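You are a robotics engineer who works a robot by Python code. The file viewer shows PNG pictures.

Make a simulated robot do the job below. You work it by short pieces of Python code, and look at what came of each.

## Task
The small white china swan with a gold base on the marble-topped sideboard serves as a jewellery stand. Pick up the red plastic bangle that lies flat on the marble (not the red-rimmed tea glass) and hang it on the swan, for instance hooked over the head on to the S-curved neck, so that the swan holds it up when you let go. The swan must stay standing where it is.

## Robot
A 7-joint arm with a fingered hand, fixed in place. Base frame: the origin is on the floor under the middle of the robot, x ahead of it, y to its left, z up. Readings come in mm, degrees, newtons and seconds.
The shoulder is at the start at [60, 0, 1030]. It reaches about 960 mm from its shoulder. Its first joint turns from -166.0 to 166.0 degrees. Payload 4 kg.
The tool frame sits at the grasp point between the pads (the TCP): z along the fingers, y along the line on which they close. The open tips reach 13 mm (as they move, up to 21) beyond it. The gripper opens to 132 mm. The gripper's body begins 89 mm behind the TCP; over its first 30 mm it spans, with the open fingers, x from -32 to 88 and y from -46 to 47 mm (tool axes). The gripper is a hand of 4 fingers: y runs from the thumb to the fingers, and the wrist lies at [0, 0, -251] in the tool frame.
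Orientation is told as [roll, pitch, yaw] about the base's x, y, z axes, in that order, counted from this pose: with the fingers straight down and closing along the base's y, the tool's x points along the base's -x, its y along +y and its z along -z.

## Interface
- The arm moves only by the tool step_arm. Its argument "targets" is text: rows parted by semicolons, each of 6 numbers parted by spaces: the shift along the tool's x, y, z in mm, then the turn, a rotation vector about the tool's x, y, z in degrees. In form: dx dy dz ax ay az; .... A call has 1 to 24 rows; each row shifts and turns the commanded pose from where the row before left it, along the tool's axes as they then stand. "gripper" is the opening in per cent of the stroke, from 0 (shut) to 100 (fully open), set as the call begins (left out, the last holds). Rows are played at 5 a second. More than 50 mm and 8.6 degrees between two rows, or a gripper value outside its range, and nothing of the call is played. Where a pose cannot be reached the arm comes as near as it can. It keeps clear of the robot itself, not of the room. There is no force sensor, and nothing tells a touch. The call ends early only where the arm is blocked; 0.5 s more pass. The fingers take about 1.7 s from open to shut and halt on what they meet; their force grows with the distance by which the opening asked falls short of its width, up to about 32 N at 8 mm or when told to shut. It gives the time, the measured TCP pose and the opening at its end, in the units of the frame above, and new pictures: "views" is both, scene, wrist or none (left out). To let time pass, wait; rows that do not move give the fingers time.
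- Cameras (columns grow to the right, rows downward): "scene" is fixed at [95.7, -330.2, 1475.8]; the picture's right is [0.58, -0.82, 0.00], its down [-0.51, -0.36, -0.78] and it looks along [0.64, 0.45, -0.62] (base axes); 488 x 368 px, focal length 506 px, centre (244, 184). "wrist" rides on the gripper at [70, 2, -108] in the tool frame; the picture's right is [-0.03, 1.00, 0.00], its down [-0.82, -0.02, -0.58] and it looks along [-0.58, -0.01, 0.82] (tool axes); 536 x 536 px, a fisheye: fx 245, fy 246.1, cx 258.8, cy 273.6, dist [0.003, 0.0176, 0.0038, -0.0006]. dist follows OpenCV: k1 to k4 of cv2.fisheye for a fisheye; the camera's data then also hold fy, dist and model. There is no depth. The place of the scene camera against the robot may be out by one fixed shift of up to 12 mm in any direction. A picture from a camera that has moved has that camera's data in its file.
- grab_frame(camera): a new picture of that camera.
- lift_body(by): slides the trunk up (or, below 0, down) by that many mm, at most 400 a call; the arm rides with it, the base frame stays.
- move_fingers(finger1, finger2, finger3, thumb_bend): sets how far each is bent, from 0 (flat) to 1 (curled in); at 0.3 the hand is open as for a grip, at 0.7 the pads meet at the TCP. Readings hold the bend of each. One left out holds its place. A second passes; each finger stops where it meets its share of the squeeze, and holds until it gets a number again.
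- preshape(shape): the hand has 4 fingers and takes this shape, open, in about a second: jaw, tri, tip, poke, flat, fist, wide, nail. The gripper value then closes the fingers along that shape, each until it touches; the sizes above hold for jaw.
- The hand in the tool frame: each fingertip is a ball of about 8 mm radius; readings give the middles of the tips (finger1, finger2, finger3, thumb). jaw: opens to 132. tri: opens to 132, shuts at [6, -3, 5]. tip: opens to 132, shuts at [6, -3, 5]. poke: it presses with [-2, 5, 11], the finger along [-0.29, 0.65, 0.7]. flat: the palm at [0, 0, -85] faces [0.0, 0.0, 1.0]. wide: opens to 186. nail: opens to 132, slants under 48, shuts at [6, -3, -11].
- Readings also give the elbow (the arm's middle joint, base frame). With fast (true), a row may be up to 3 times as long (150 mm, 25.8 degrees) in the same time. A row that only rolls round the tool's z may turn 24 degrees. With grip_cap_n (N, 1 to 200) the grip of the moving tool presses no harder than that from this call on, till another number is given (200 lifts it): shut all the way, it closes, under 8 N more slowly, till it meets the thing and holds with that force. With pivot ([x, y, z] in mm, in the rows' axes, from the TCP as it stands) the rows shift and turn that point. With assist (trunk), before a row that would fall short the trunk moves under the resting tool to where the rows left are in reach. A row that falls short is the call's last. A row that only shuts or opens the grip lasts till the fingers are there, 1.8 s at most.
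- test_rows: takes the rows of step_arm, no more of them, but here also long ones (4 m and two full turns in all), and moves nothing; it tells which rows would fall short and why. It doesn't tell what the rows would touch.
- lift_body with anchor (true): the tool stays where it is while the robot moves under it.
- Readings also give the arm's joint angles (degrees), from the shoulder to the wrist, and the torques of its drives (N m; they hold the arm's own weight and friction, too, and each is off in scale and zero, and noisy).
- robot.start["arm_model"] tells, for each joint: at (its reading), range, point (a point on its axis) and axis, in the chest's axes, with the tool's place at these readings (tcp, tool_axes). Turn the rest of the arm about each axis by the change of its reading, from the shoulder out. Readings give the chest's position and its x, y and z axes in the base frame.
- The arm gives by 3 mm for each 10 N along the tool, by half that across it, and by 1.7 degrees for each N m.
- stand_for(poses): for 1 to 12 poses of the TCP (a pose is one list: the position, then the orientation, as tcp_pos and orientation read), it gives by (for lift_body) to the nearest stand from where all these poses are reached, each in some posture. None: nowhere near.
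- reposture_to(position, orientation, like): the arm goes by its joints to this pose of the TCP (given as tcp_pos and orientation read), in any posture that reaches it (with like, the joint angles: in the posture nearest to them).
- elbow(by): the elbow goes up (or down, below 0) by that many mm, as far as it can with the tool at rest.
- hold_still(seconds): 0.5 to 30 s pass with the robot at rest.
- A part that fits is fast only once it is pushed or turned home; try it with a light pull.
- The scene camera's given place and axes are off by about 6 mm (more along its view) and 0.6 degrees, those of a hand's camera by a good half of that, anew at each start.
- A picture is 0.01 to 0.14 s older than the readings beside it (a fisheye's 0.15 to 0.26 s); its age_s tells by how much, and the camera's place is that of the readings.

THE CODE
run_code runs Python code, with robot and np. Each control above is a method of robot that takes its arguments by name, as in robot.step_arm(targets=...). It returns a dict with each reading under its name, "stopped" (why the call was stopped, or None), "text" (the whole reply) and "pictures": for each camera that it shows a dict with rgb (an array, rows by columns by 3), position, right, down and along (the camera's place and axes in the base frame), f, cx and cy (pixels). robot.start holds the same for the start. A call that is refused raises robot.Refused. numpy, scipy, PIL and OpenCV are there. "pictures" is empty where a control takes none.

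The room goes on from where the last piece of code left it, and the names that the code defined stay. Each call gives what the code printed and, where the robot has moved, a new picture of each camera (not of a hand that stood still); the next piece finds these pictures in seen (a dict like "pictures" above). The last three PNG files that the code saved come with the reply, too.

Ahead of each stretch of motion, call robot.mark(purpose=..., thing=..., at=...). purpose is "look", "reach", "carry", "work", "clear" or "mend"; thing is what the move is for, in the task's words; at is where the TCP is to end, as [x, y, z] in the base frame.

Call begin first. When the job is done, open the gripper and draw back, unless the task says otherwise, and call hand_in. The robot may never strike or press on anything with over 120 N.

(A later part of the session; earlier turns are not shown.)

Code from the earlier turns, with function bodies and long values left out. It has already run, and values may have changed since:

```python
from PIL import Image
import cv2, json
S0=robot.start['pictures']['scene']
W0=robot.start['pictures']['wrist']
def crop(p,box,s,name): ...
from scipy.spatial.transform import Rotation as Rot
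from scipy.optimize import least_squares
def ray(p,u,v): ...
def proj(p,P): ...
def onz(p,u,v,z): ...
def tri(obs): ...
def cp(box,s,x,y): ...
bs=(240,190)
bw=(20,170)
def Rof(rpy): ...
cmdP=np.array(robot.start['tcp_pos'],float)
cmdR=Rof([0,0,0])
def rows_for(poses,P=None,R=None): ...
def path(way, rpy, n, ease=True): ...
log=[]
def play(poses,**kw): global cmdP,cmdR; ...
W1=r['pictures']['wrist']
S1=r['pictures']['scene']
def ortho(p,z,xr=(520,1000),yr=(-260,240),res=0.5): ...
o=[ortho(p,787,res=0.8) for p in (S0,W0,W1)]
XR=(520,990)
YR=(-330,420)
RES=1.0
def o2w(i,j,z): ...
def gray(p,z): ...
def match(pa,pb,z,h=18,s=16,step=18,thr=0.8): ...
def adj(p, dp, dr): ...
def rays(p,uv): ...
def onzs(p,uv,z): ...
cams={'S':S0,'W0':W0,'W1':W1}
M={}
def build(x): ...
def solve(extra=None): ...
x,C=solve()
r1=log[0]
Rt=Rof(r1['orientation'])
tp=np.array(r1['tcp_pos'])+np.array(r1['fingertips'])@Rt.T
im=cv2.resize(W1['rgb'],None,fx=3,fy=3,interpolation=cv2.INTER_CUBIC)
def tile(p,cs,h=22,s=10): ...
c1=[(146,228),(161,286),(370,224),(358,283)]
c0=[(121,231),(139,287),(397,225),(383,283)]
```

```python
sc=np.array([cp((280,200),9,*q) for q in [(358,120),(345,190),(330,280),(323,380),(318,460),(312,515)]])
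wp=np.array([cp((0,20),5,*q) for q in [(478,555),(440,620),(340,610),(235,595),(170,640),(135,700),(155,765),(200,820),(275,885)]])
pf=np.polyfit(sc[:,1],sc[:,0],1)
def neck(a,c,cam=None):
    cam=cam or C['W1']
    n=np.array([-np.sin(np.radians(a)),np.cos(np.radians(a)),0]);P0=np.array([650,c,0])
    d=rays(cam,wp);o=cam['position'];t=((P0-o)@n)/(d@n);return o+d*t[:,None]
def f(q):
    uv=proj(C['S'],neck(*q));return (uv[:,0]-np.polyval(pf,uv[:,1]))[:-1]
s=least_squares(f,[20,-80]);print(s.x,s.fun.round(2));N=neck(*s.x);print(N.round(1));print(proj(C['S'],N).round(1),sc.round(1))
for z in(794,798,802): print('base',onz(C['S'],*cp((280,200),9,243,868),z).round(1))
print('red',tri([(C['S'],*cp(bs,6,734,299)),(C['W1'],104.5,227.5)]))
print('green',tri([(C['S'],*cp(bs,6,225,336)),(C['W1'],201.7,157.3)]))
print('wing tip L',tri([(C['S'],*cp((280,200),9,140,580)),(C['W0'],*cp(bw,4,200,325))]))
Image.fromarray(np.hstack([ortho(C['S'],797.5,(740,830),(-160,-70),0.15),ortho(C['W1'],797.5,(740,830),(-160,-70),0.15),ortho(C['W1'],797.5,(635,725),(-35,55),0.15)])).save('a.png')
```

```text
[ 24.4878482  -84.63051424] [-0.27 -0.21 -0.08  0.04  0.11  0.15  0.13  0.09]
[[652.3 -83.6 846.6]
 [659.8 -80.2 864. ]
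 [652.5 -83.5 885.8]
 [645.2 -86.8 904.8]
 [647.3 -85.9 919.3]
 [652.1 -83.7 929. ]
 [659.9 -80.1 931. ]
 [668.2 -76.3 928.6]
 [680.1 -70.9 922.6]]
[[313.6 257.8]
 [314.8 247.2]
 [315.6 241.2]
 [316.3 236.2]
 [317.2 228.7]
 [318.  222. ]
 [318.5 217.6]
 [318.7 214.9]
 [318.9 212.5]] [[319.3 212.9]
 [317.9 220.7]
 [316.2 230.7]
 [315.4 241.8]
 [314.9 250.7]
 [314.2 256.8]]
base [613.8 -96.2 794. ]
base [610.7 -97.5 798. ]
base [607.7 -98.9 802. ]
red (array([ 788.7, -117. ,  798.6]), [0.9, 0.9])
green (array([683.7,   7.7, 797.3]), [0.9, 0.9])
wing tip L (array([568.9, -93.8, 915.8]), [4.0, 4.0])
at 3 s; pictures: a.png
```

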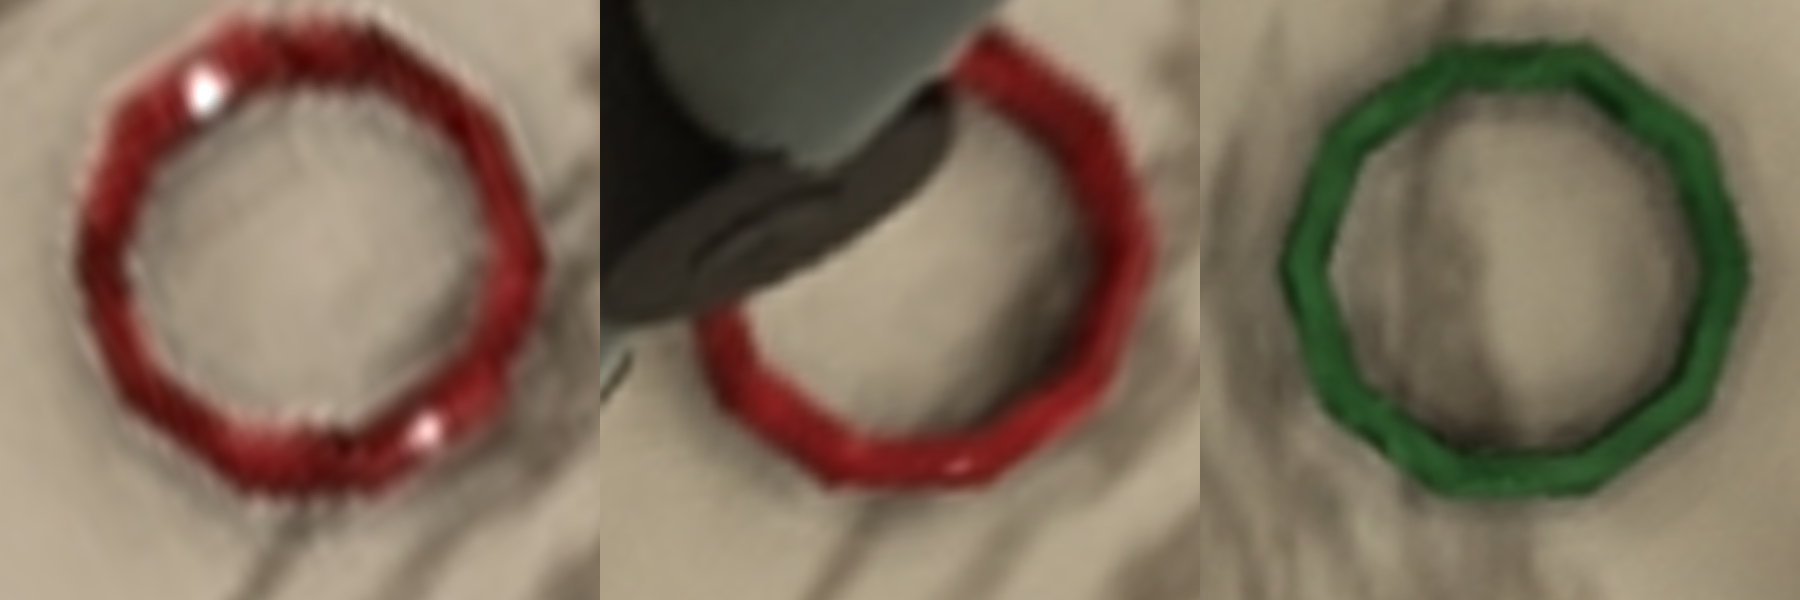

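```python
PIN=np.array([18.,0,5])
rpy=(0,-20,18); ringc=np.array([788.7,-117,797.5])
pre=np.array([788.7,-117,794+8+42])-Rof(rpy)@PIN
ps=path([(762,-15,938),(796,-98,905),pre],rpy,11)
print(pre, robot.test_rows(targets=rows_for(ps+[(pre-[0,0,46],Rof(rpy))])[0])['text'])
# clearance of hand parts from the swan's neck
def handpts(op=58):
    pts=[]
    for sx in(18,-18):
        for sy in(1,-1):
            for (y,z,r_) in[(op,5,9),(op+9,-14,11),(op+12,-45,13),((op+50)/2,-68,13)]: pts.append((sx,sy*y,z,r_))
    for x_ in(-15,15):
        for y_ in(-28,0,28): pts.append((x_,y_,-108,24))
    pts.append((72,2,-112,24));pts.append((45,0,-125,14))
    return np.array(pts,float)
for p,R in ps+[(pre-[0,0,44],Rof(rpy))]:
    H=handpts();Q=p+H[:,:3]@R.T
    d=np.linalg.norm(Q[:,None]-N[None],axis=2)-H[:,3:4]-7
    print(p.round(0),d.min().round(0))
```

```text
[ 803.1602118  -112.30159238  854.85482568] every row is in reach
fingertips at the last pose, as now bent (base frame): [[771.0, -62.0, 799.0], [803.0, -52.0, 811.0], [839.0, -162.0, 811.0], [807.0, -172.0, 799.0]]
[698.  62. 945.] 55.0
[711.  50. 944.] 49.0
[727.  33. 943.] 46.0
[746.  10. 941.] 53.0
[763. -17. 938.] 67.0
[778. -49. 933.] 65.0
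[789. -78. 922.] 59.0
[796. -97. 906.] 54.0
[ 800. -107.  885.] 48.0
[ 802. -110.  867.] 44.0
[ 803. -112.  855.] 44.0
[ 803. -112.  811.] 43.0
at 3 s; pictures: scene, wrist
```

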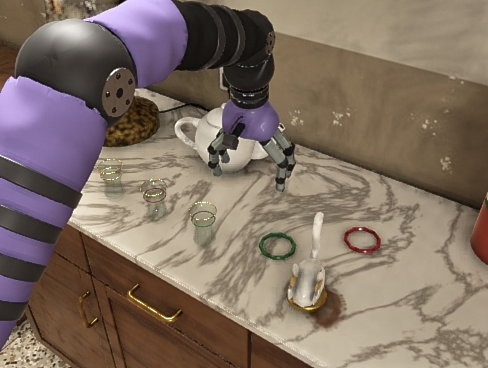

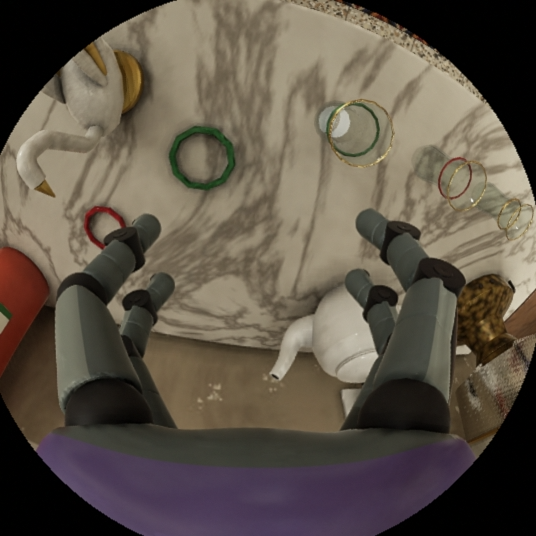

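```python
r=play(ps,gripper=64,views='both')
W2=robot.grab_frame(camera='wrist')['pictures']['wrist'];S2=r['pictures']['scene']; r2=r
crop(W2,(108,110,408,340),4,'a.png'); crop(S2,(270,90,440,330),4,'b.png')
print({k:v for k,v in W2.items() if k!='rgb'})
```

```text
{'stopped': None, 't': 5.7, 'tcp_pos': [802.8, -111.9, 856.1], 'orientation': [0.3, -19.9, 18.0], 'grip_width': 82.3, 'shape': 'jaw', 'bend': [0.44, 0.44, 0.44, 0.45], 'fingertips': [[17.4, 49.4, 5.6], [-18.6, 50.1, 5.0], [-18.1, -49.6, 4.8], [17.6, -49.8, 4.8]], 'joint angles': [15.5, 65.2, 10.2, 43.1, 1.2, 54.9, -121.3], 'joint torques': [-1.1, -25.2, -1.19, -6.0, 0.33, -0.27, 0.05], 'elbow': [398.2, -86.1, 1151.1], "joints allow a turn about the tool's z of": [310.0, -60.0], 'trunk travel left (down, up)': [-475.0, 115.0], 'chest position': [0.3, -0.3, 1035.3]}
cmd [ 803.2 -112.3  854.9]
{'position': array([ 704.6, -141.4,  932.8]), 'right': array([-0.2912,  0.9566,  0.0118]), 'down': array([0.5484, 0.1568, 0.8213]), 'along': array([ 0.7839,  0.2457, -0.5703]), 'f': 245.0, 'cx': 258.8, 'cy': 273.6, 'fy': 246.1, 'dist': array([ 0.003 ,  0.0176,  0.0038, -0.0006]), 'model': 'fisheye', 'age_s': 0.22}
at 6 s; pictures: scene, wrist, a.png, b.png
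```

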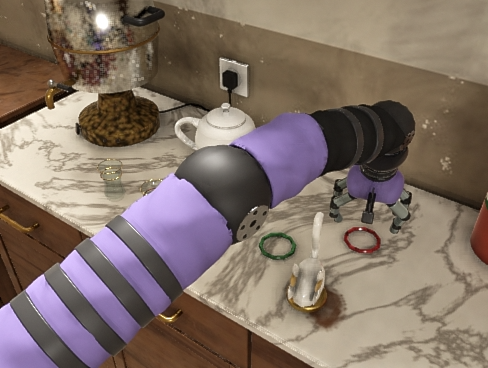

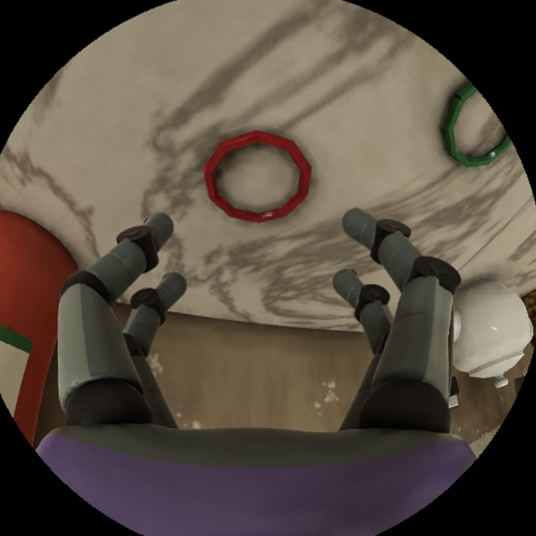

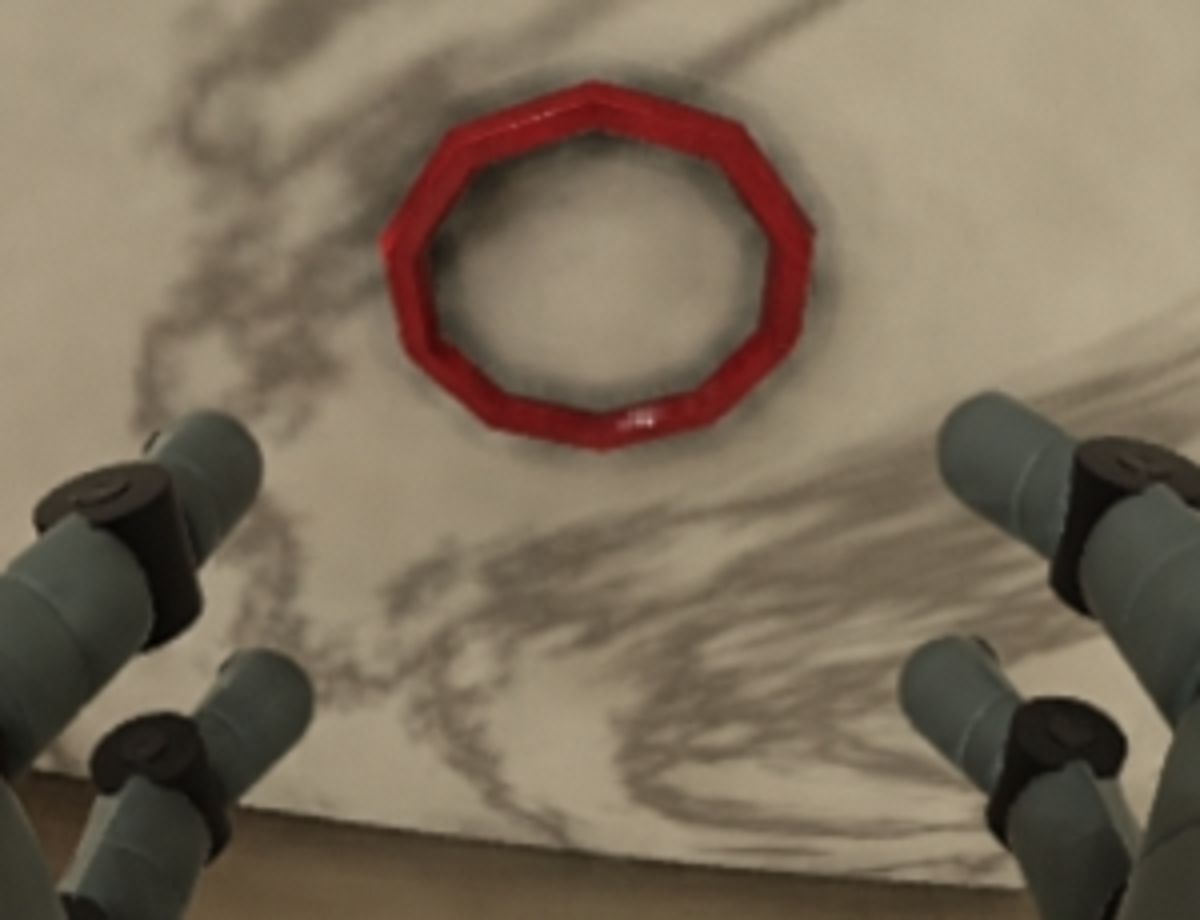

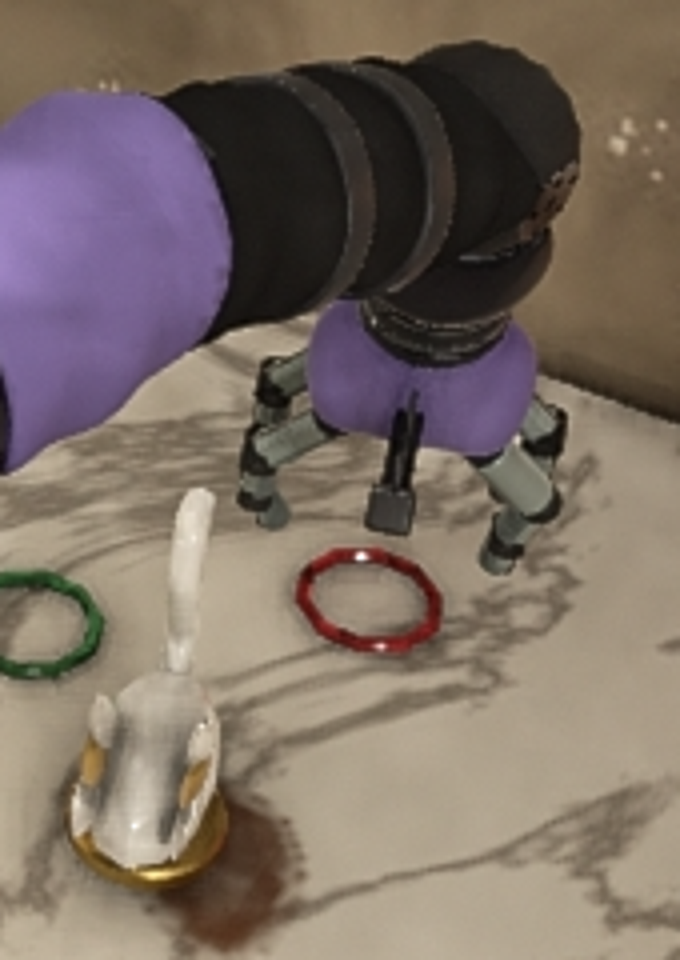

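```python
cams['W2']=W2
for a,b in (('W2','S'),('W2','W1'),('W2','W0')):
    M[a,b]=match(cams[a],cams[b],793,h=15,step=12); print(a,b,len(M[a,b]))
x,C=solve()
# fingertip outlines: subpixel edge along rays from a rough centre
def edgepts(p,c,angs,r0=7,r1=19):
    from scipy.ndimage import map_coordinates
    im=p['rgb'].astype(float); g=im[...,0]
    out=[]
    for a in np.radians(angs):
        rr=np.arange(r0,r1,0.1);v=map_coordinates(g,[c[1]+rr*np.sin(a),c[0]+rr*np.cos(a)],order=3)
        k=np.argmax(np.gradient(v)); out.append((c[0]+rr[k]*np.cos(a),c[1]+rr[k]*np.sin(a)))
    return np.array(out)
AL=np.arange(-90,41,10);AR=-180-AL
tipc={'W0':[(121,230),(139,286),(397,224),(382,282)],'W1':[(147,228),(162,286),(369,223),(358,282)],'W2':[(160,226),(173,285),(356,221),(345,281)]}
ops={'W0':74,'W1':57.8,'W2':49.6}
E={k:[edgepts(cams[k],c,AL if i<2 else AR) for i,c in enumerate(v)] for k,v in tipc.items()}
def fitball(p,e):
    d=rays(p,e);d/=np.linalg.norm(d,axis=1)[:,None]
    n=np.linalg.lstsq(d,np.ones(len(d)),rcond=None)[0];c=1/np.linalg.norm(n);return n*c,np.arccos(c)
reads={'W0':robot.start,'W1':log[0],'W2':log[1]}
for k in E:
    Rt=Rof(reads[k]['orientation']);P=np.array(reads[k]['tcp_pos'])
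    print(k,'cam in tool',(Rt.T@(cams[k]['position']-P)).round(1),(Rt.T@(C[k]['position']-P)).round(1))
    for i,e in enumerate(E[k]):
        n,al=fitball(C[k],e);o=Rt.T@(C[k]['position']-P);nt=Rt.T@n
        q=o+nt*(5-o[2])/nt[2]; print('  at z=5:',q.round(1),'radius',(np.linalg.norm(q-o)*np.sin(al)).round(1))
Image.fromarray(ortho(C['W2'],x[0]+3.5,(740,840),(-167,-67),0.1)).save('a.png')
```

```text
W2 S 180
W2 W1 93
W2 W0 114
z 793.9 +- 2.4 rms 0.34
scene [-2.4   1.75 -0.07  0.51  0.28  0.12] mount [-1.76  0.65  1.58  0.13 -0.16 -0.12]
[[ 0.44 -1.25  0.72  0.    0.02 -0.09]
 [-0.57  0.98 -0.41 -0.07 -0.01 -0.02]
 [-0.    0.32 -0.19  0.08 -0.04  0.09]]
W0 cam in tool [  69.6    2.1 -110.6] [  68.8    0.8 -108.4]
  at z=5: [ 20.2 -78.6   5. ] radius 8.0
  at z=5: [-18.6 -79.    5. ] radius 8.4
  at z=5: [20.1 75.6  5. ] radius 8.4
  at z=5: [-19.1  76.3   5. ] radius 9.0
W1 cam in tool [  71.1    2.8 -107.4] [  69.1    0.4 -107.3]
  at z=5: [ 21.  -61.8   5. ] radius 8.1
  at z=5: [-17.1 -61.9   5. ] radius 8.0
  at z=5: [21.1 57.3  5. ] radius 8.0
  at z=5: [-17.   57.4   5. ] radius 8.0
W2 cam in tool [  70.3    2.8 -107. ] [  68.7    1.1 -106.4]
  at z=5: [ 21.  -52.9   5. ] radius 7.9
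  at z=5: [-17. -53.   5.] radius 8.0
  at z=5: [21.3 49.8  5. ] radius 7.8
  at z=5: [-16.6  49.7   5. ] radius 7.7
at 6 s; pictures: a.png
```

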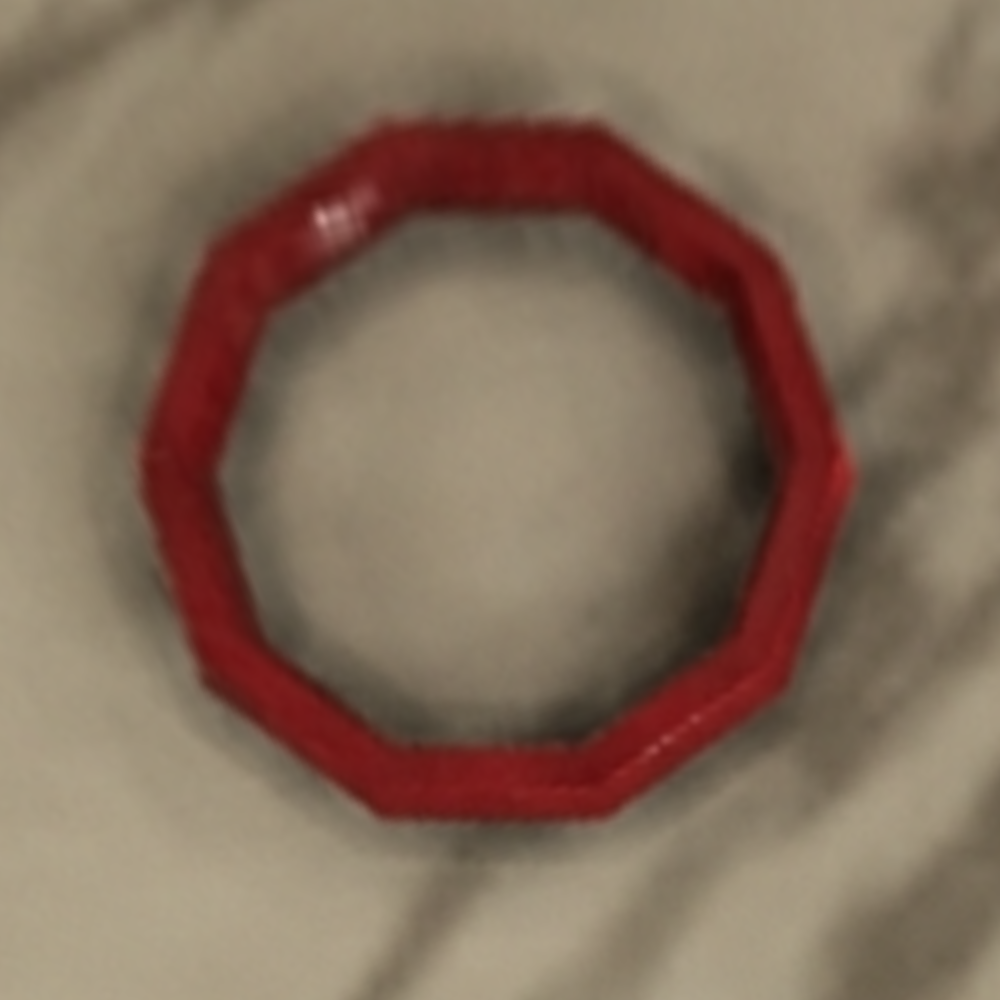

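```python
tipw={};tipdir={}
for k in E:
    Rt=Rof(reads[k]['orientation']);P=np.array(reads[k]['tcp_pos']);w=ops[k]
    tipw[k]=P+np.array([[18,-w,5],[-18,-w,5],[18,w,5],[-18,w,5]])@Rt.T
    tipdir[k]=np.array([proj(cams[k],cams[k]['position']+100*fitball(cams[k],e)[0])[0] for e in E[k]])
def extra(c,x):
    return np.concatenate([(proj(c[k],tipw[k])-tipdir[k]).ravel()/1.2 for k in tipw])
x,C=solve(extra)
print(extra(C,x).reshape(3,8).round(1)*1.2)
print('ring',onz(C['W2'],*proj(C['W2'],[0,0,0])[0],0) if 0 else '')
ts=[]
for k,S in(('W0',S0),('W1',S1),('W2',S2)):
    row=[]
    for t in tipw[k]:
        u=proj(C['S'],t)[0];i=np.round(u).astype(int);h=12;s=16
        im=cv2.resize(S['rgb'][i[1]-h:i[1]+h,i[0]-h:i[0]+h],None,fx=s,fy=s,interpolation=cv2.INTER_CUBIC)
        cc=(u-i+h+.5)*s-.5;rad=7.8*505.5/((t-C['S']['position'])@C['S']['along'])*s
        cv2.circle(im,tuple(int(v) for v in cc),int(rad),(0,255,0),1);row.append(im)
    ts.append(np.hstack(row))
Image.fromarray(np.vstack(ts)).save('a.png')
```

```text
z 791.6 +- 0.5 rms 0.36
scene [-0.88  0.96  6.98  0.52  0.19 -0.04] mount [-0.3   1.51  6.93  0.08 -0.05 -0.28]
[[ 0.32 -1.7   0.81 -0.05  0.02 -0.11]
 [-0.41  1.37 -0.54 -0.07 -0.03 -0.04]
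 [ 0.07  0.45  0.28  0.13  0.01  0.11]]
[[ 0.48 -0.    0.12 -1.92 -0.72  0.72 -0.96 -1.8 ]
 [ 0.84  0.12  0.36 -1.08  0.84  1.08  0.84 -0.36]
 [-0.72  0.72 -0.84 -0.24 -0.36  1.8  -0.24  0.72]]
ring
at 6 s; pictures: a.png
```

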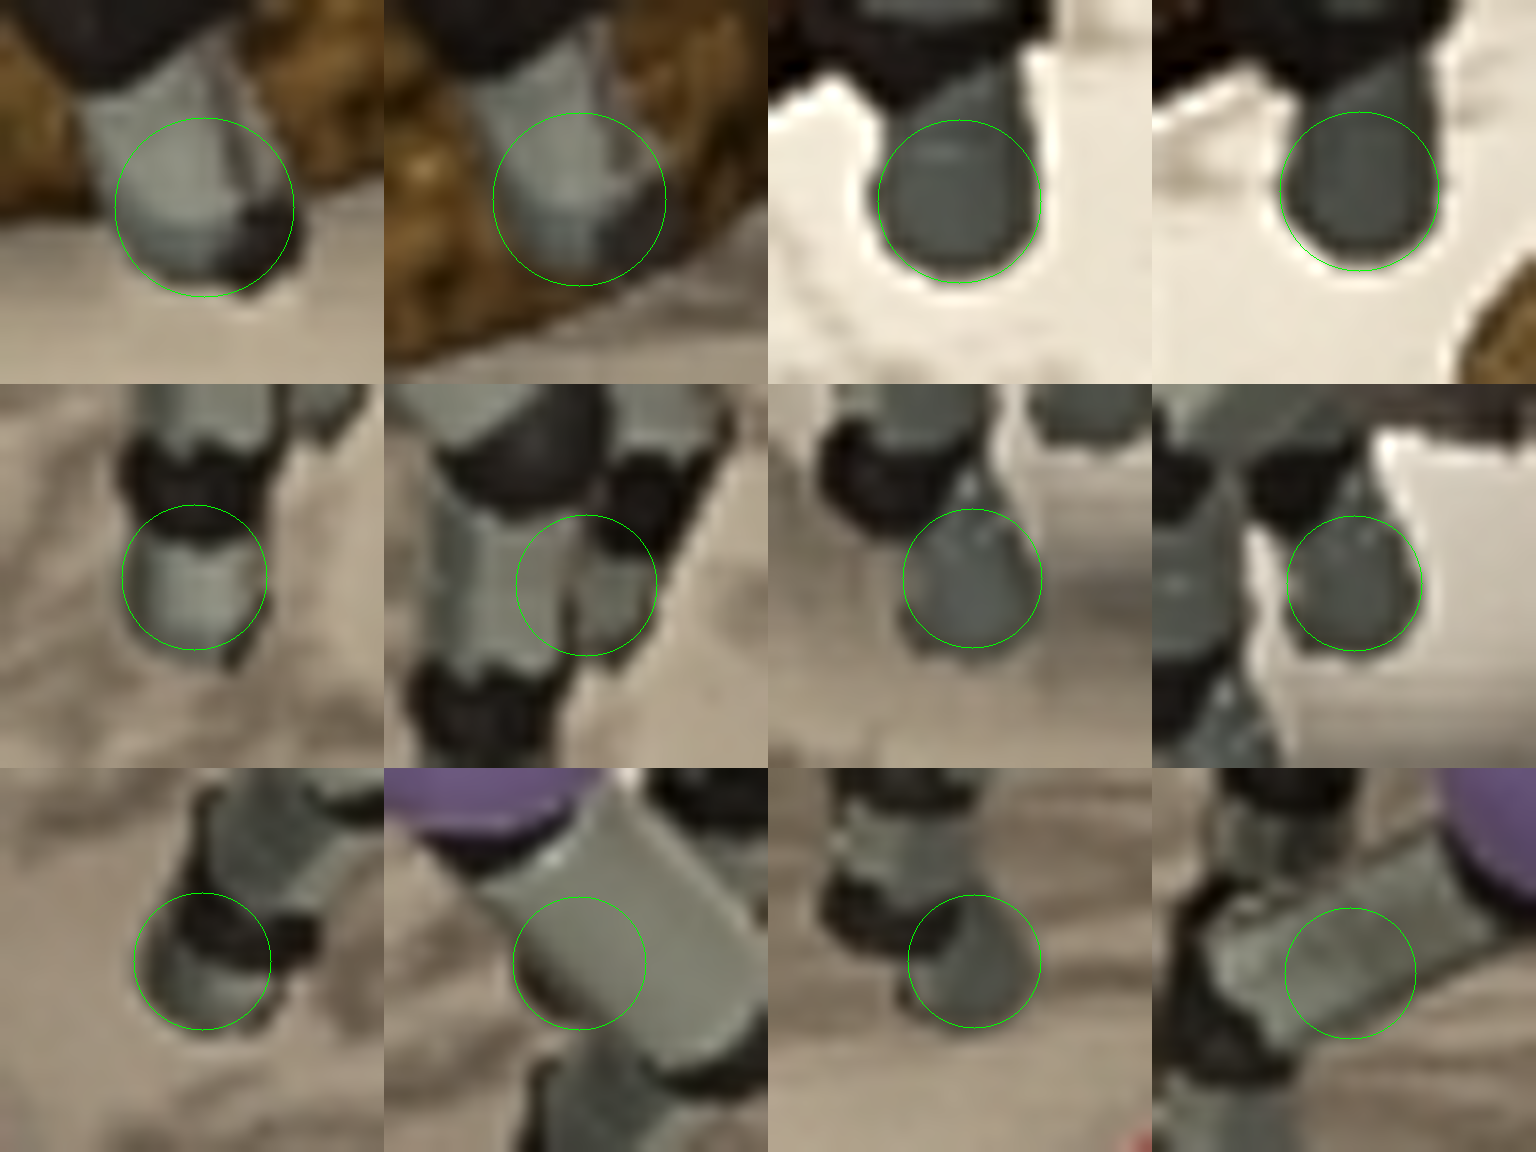

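```python
ZT=x[0]
def redmask(p):
    im=p['rgb'].astype(float);return (im[...,0]>1.9*im[...,1])&(im[...,0]>1.7*im[...,2])&(im[...,0]>45)
def ringfit_flat(cam):
    im=ortho(cam,ZT+3.4,(735,845),(-172,-62),0.1).astype(float)
    m=((im[...,0]>1.9*im[...,1])&(im[...,0]>45)).astype(np.uint8)
    m=cv2.morphologyEx(m,cv2.MORPH_CLOSE,np.ones((35,35)))
    cs,_=cv2.findContours(m,cv2.RETR_LIST,cv2.CHAIN_APPROX_NONE);out=[]
    for c in sorted(cs,key=cv2.contourArea)[::-1][:2]:
        mo=cv2.moments(c);out.append((845-0.1*mo['m01']/mo['m00'],-62-0.1*mo['m10']/mo['m00'],2*0.1*np.sqrt(mo['m00']/(10*np.tan(np.pi/10)))))
    return np.array(out)
rf=ringfit_flat(C['W2']);print(rf.round(1));print(ringfit_flat(C['S']).round(1))
rc=rf[:,:2].mean(0)
pin_now=np.array(r2['tcp_pos'])+Rof(r2['orientation'])@PIN
d=np.r_[rc,ZT+7.8]-pin_now;print('shift',d.round(1))
tgt=cmdP+d
robot.mark(purpose="reach",thing="red plastic bangle",at=[round(float(v)) for v in tgt])
ps=[(cmdP+d*np.array([min(1,t*1.3),min(1,t*1.3),t]),cmdR) for t in (0.2,0.48,0.72,0.88,0.96,1.0)]
r3=play(ps,gripper=60,grip_cap_n=5,views='both')
W3=robot.grab_frame(camera='wrist')['pictures']['wrist'];S3=r3['pictures']['scene']
crop(W3,(108,140,408,340),4,'a.png'); crop(S3,(320,195,410,265),10,'b.png')
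```

```text
[[ 797.3 -113.1   68.7]
 [ 796.8 -113.2   53.8]]
[[ 796.4 -114.    39.8]]
shift [  8.7   3.4 -45.9]
{'stopped': None, 't': 7.2, 'tcp_pos': [813.4, -108.2, 813.0], 'orientation': [0.4, -20.0, 18.0], 'grip_width': 78.6, 'shape': 'jaw', 'bend': [0.46, 0.46, 0.46, 0.46], 'fingertips': [[18.8, 47.5, 5.0], [-17.6, 46.6, 5.1], [-17.6, -47.1, 4.7], [18.5, -47.5, 4.2]], 'joint angles': [14.7, 70.9, 10.3, 38.6, 0.9, 53.6, -121.3], 'joint torques': [-1.92, -22.22, -1.04, -4.62, 0.19, 0.1, 0.0], 'elbow': [410.7, -84.7, 1116.7], "joints allow a turn about the tool's z of": [310.0, -60.0], 'trunk travel left (down, up)': [-475.0, 115.0], 'chest position': [0.2, -0.4, 1035.4]}
cmd [ 811.9 -108.9  809. ]
at 7 s; pictures: scene, wrist, a.png, b.png
```

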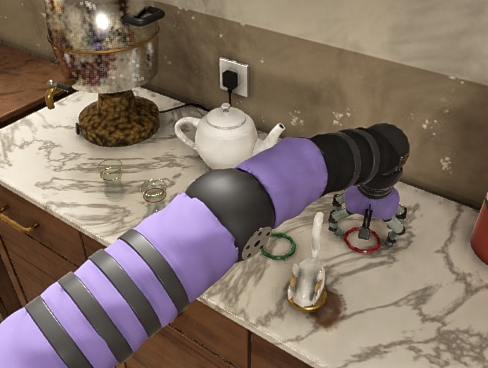

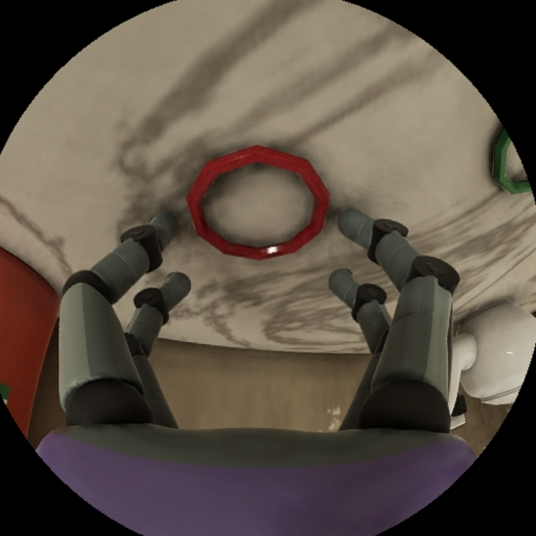

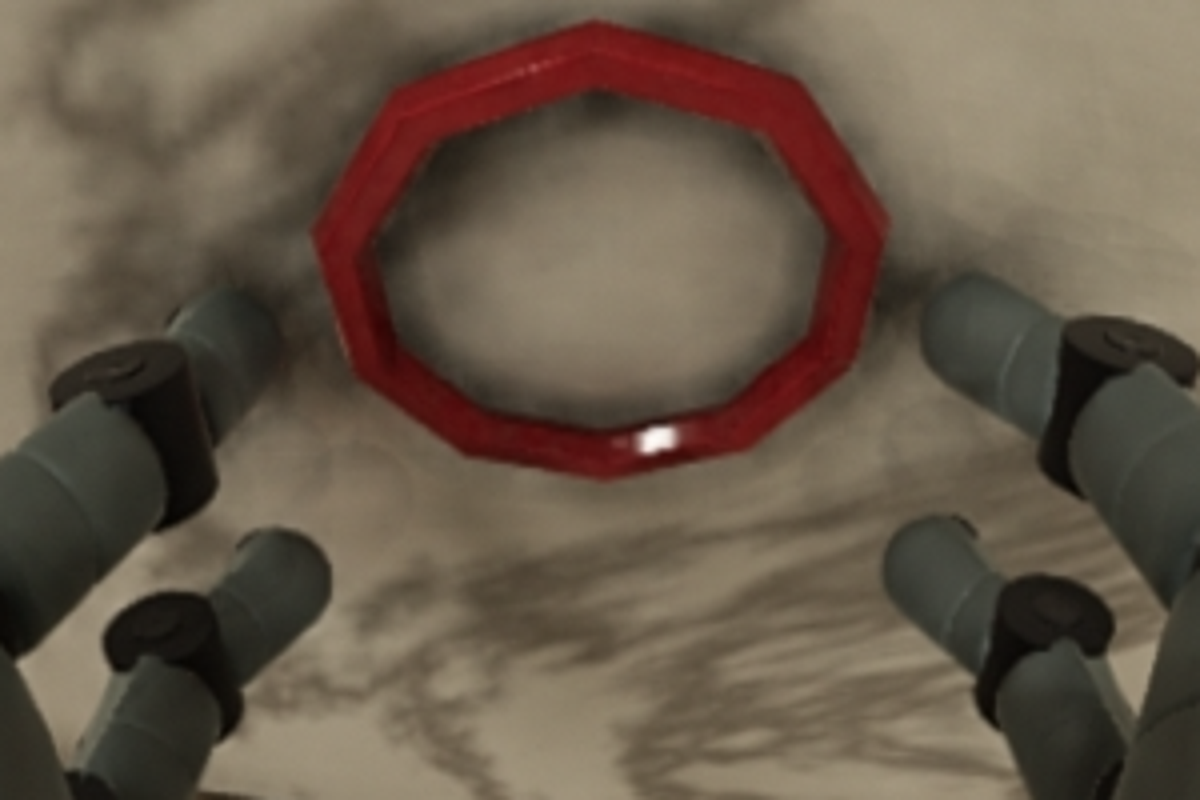

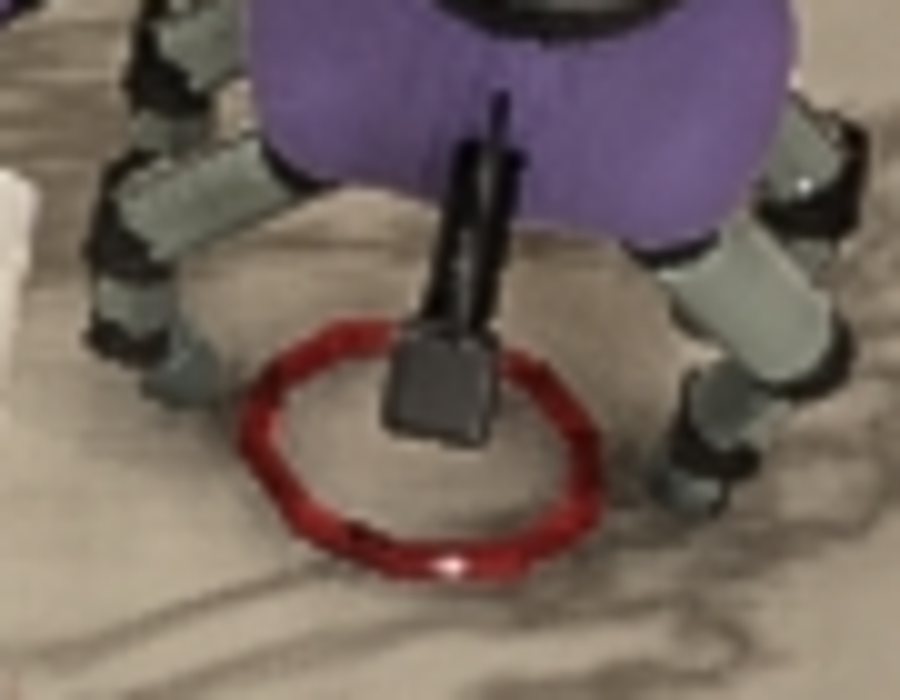

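```python
cams['W3']=W3;reads['W3']=r3
for a,b in (('W3','W2'),('W3','W1'),('W3','S')):
    M[a,b]=match(cams[a],cams[b],792,h=14,step=10); print(a,b,len(M[a,b]))
x,C=solve(extra)
ZT=x[0]
for k in('W2','W3'): print(k,ringfit_flat(C[k]).round(1))
Rt=Rof(r3['orientation']);P=np.array(r3['tcp_pos'])
tp=P+np.array([[18,-47.2,5],[-18,-47.2,5],[18,47.2,5],[-18,47.2,5]])@Rt.T;print(tp.round(1))
print('cam in tool',(Rt.T@(W3['position']-P)).round(1),(Rt.T@(C['W3']['position']-P)).round(1))
im=cv2.resize(W3['rgb'],None,fx=5,fy=5,interpolation=cv2.INTER_CUBIC)
im=np.clip(255*(im/255.)**0.7,0,255).astype(np.uint8)
cam=C['W3']
for t in tp:
    d=t-cam['position'];d/=np.linalg.norm(d);e1=np.cross(d,[0,0,1]);e1/=np.linalg.norm(e1);e2=np.cross(d,e1)
    for a in np.linspace(0,6.28,30):
        u=(proj(cam,t+7.7*(np.cos(a)*e1+np.sin(a)*e2))[0]+.5)*5-.5; cv2.circle(im,(int(round(u[0])),int(round(u[1]))),1,(0,255,0),-1)
Image.fromarray(im[700:1550,620:1980]).save('a.png')
```

```text
W3 W2 149
W3 W1 83
W3 S 131
z 791.8 +- 0.5 rms 0.37
scene [-1.66  0.78  7.46  0.51  0.23 -0.03] mount [-0.44  1.48  7.12  0.06 -0.06 -0.24]
[[ 0.42 -1.68  0.76 -0.05  0.01 -0.13]
 [-0.26  1.39 -0.77 -0.06 -0.04 -0.06]
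 [ 0.36  0.48 -0.12  0.14 -0.01  0.09]
 [-0.55 -0.08  0.68 -0.02  0.03  0.06]]
W2 [[ 797.1 -113.1   68.6]
 [ 796.5 -113.1   53.8]]
W3 [[ 797.7 -112.9   69.6]
 [ 796.7 -113.    53.7]]
[[ 813.6 -157.7  801.8]
 [ 845.8 -147.3  814.1]
 [ 784.2  -68.   802.5]
 [ 816.4  -57.6  814.8]]
cam in tool [  71.1    3.3 -108.4] [  65.5    2.1 -102.9]
at 7 s; pictures: a.png
```

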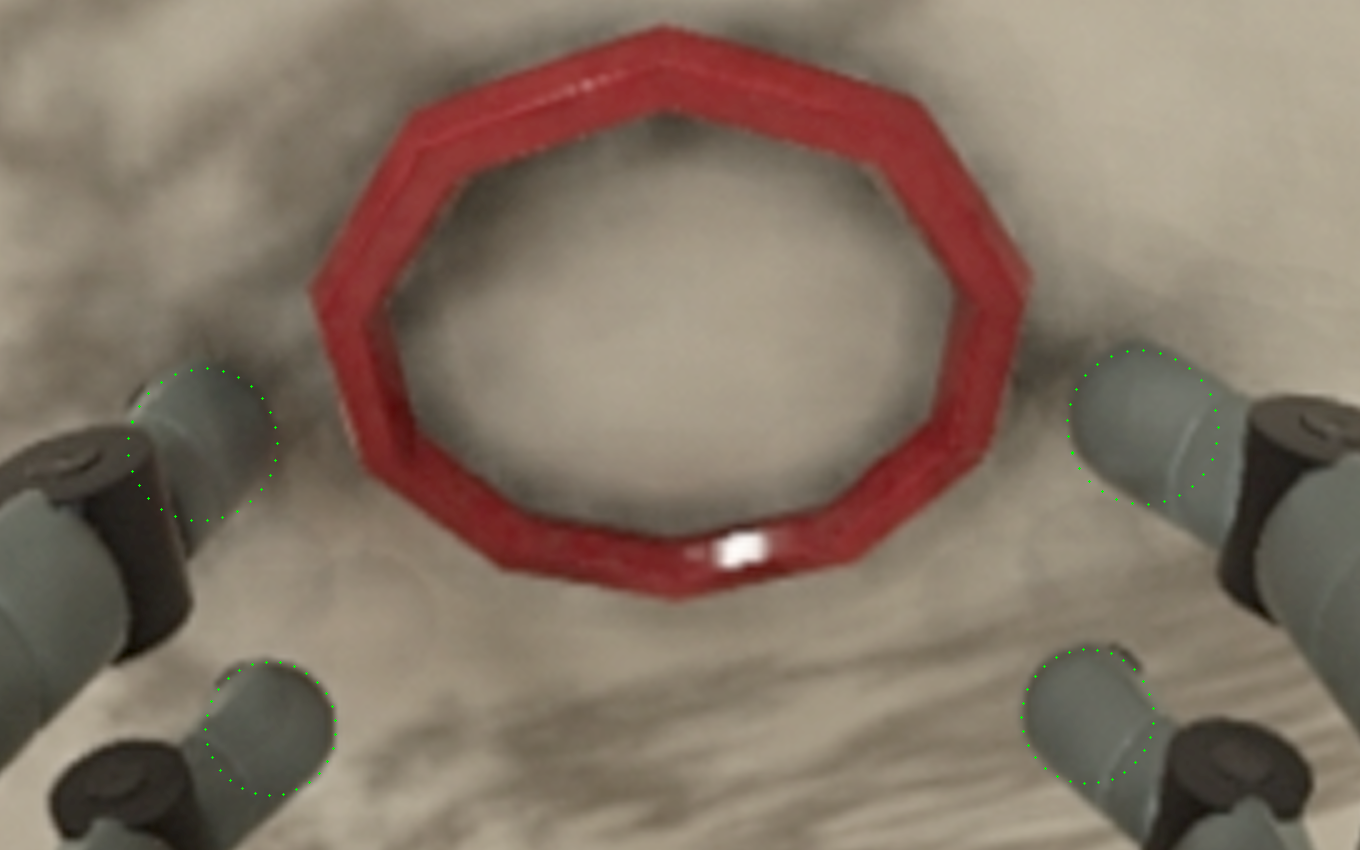

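```python
h18=np.array([np.cos(np.radians(18)),np.sin(np.radians(18)),0])
p=cmdP-1.6*h18+[0,0,1.2]
r4=play([(p,cmdR)]*4,gripper=44,grip_cap_n=10,views='both')
W4=robot.grab_frame(camera='wrist')['pictures']['wrist'];S4=r4['pictures']['scene']
def show(W,S,sbox=(320,195,410,265)):
    im=cv2.resize(W['rgb'][130:320,120:400],None,fx=5,fy=5,interpolation=cv2.INTER_CUBIC)
    Image.fromarray(np.clip(255*(im/255.)**0.7,0,255).astype(np.uint8)).save('a.png'); crop(S,sbox,10,'b.png')
show(W4,S4)
```

```text
{'stopped': None, 't': 8.4, 'tcp_pos': [809.7, -107.7, 813.3], 'orientation': [0.4, -19.9, 18.0], 'grip_width': 55.7, 'shape': 'jaw', 'bend': [0.5, 0.57, 0.56, 0.52], 'fingertips': [[17.6, 39.6, 5.2], [-18.1, 29.8, 4.2], [-17.9, -31.2, 4.2], [18.7, -36.6, 5.2]], 'joint angles': [14.8, 70.3, 10.3, 39.8, 0.9, 53.1, -121.3], 'joint torques': [-0.21, -22.05, -1.23, -5.63, 0.06, -0.16, -0.12], 'elbow': [412.1, -86.0, 1116.3], "joints allow a turn about the tool's z of": [310.0, -60.0], 'trunk travel left (down, up)': [-475.0, 115.0], 'chest position': [0.1, -0.3, 1035.3]}
cmd [ 810.4 -109.4  810.2]
at 8 s; pictures: scene, wrist, a.png, b.png
```

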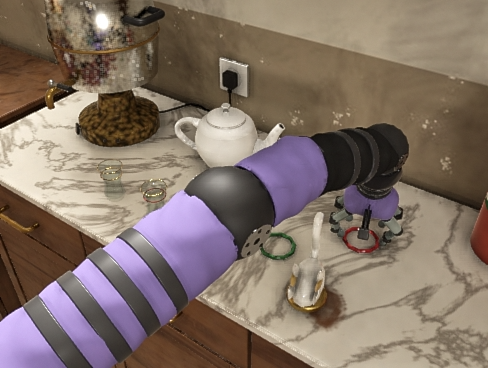

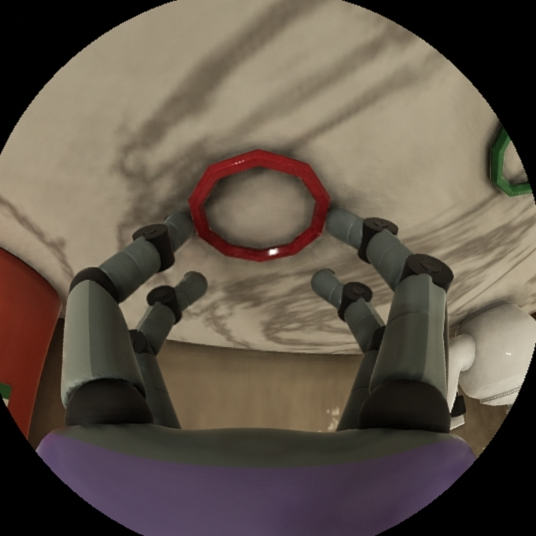

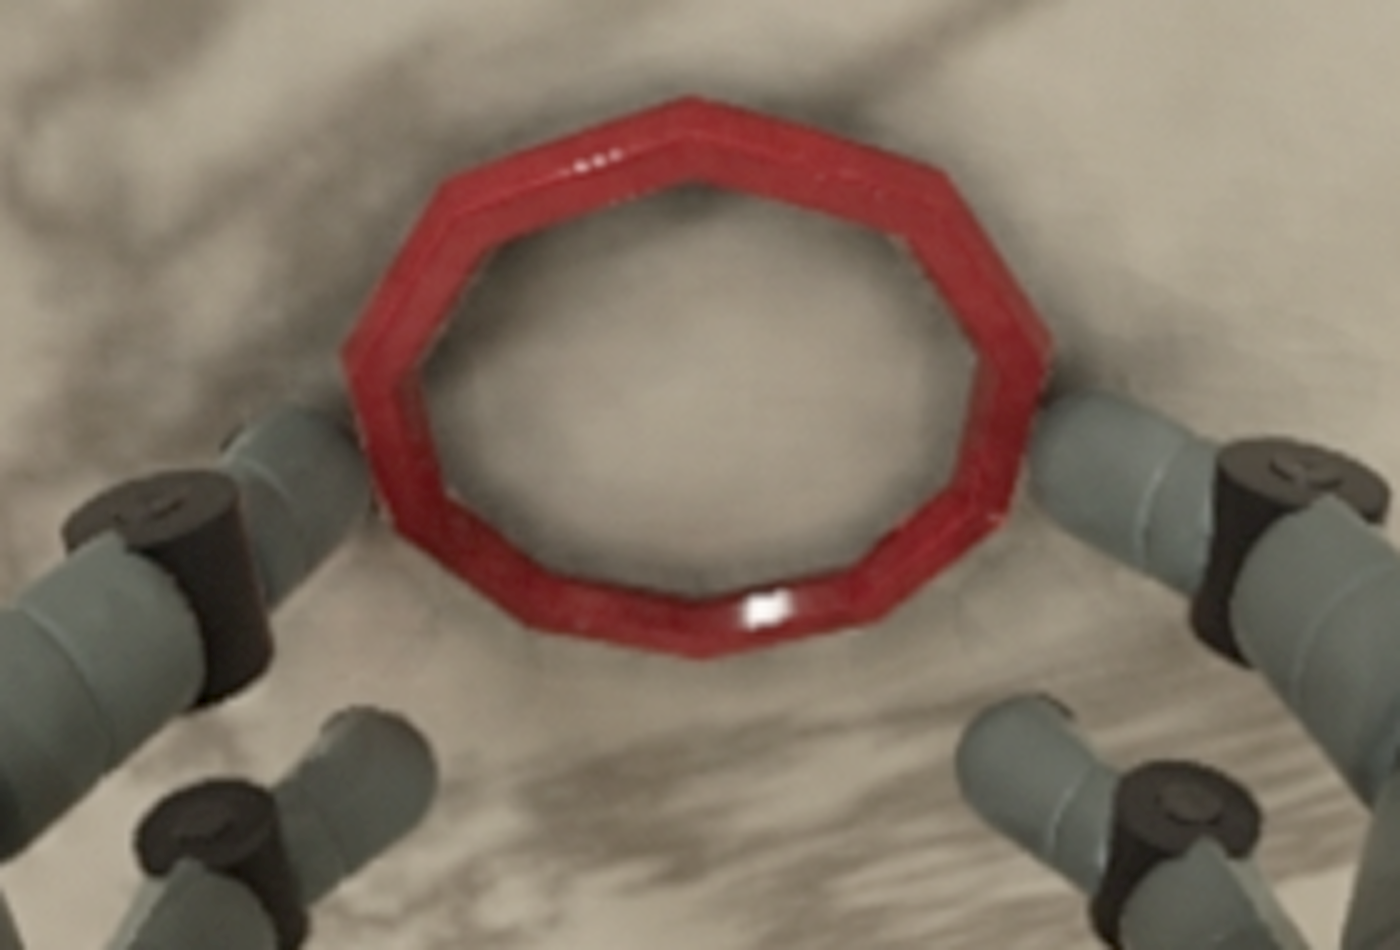

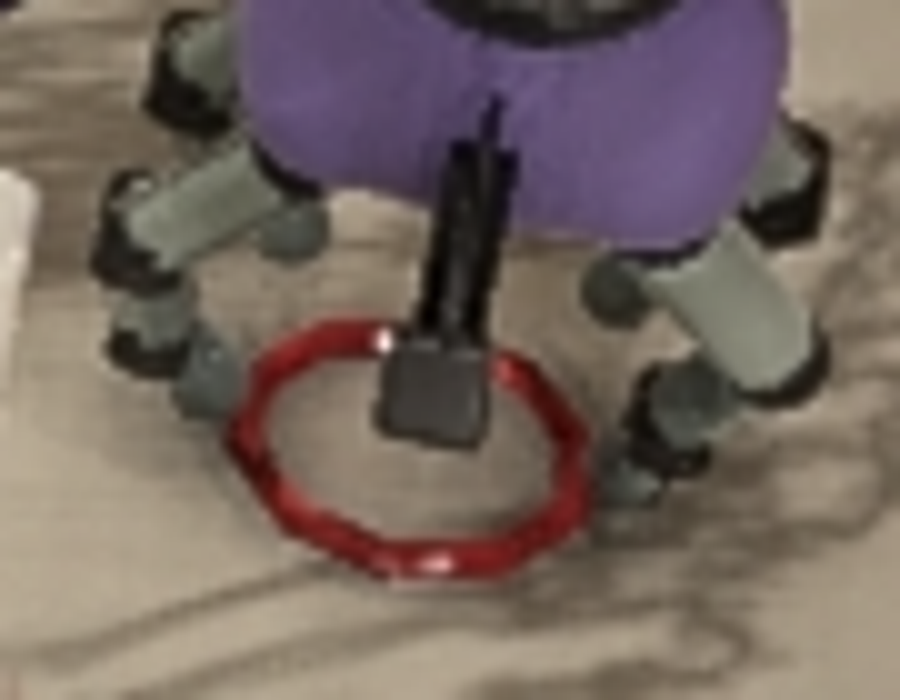

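```python
# wrist camera in the tool frame, from the calibrated views
def camtool():
    ps=[];Rs=[]
    for k in ('W0','W1','W2','W3'):
        Rt=Rof(reads[k]['orientation']);P=np.array(reads[k]['tcp_pos'])
        ps.append(Rt.T@(C[k]['position']-P));Rs.append(Rt.T@np.c_[C[k]['right'],C[k]['down'],C[k]['along']])
    q=dict(W0);q['position']=np.mean(ps,0);q['right'],q['down'],q['along']=Rot.from_matrix(Rs).mean().as_matrix().T
    q.pop('rgb');return q
CT=camtool();print(CT)
def overlay(W,tips,box=(120,130,400,320),s=5,extra_pts=None):
    im=cv2.resize(W['rgb'],None,fx=s,fy=s,interpolation=cv2.INTER_CUBIC)
    im=np.clip(255*(im/255.)**0.6,0,255).astype(np.uint8)
    for t in np.array(tips,float):
        d=t-CT['position'];d/=np.linalg.norm(d);e1=np.cross(d,[0,0,1]);e1/=np.linalg.norm(e1);e2=np.cross(d,e1)
        for a in np.linspace(0,6.28,30):
            u=(proj(CT,t+7.7*(np.cos(a)*e1+np.sin(a)*e2))[0]+.5)*s-.5; cv2.circle(im,(int(round(u[0])),int(round(u[1]))),1,(0,255,0),-1)
    if extra_pts is not None:
        for u in (proj(CT,extra_pts)+.5)*s-.5: cv2.circle(im,(int(round(u[0])),int(round(u[1]))),1,(0,255,255),-1)
    return im[box[1]*s:box[3]*s,box[0]*s:box[2]*s]
Image.fromarray(overlay(W4,r4['fingertips'],(150,180,370,305),7)).save('a.png')
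Image.fromarray(overlay(r4['pictures']['wrist'],r4['fingertips'],(150,180,370,305),7)).save('b.png')
g=robot.grab_frame(camera='scene');print(g['text'])
```

```text
{'position': array([  65.10712475,    2.18590451, -103.28603826]), 'right': array([-0.02125742,  0.99976754,  0.00360426]), 'down': array([-0.81720071, -0.01529854, -0.57615012]), 'along': array([-0.57596105, -0.01519287,  0.81733595]), 'f': 245.0, 'cx': 258.8, 'cy': 273.6, 'fy': 246.1, 'dist': array([ 0.003 ,  0.0176,  0.0038, -0.0006]), 'model': 'fisheye', 'age_s': 0.21}
taken
at 8 s; pictures: a.png, b.png
```

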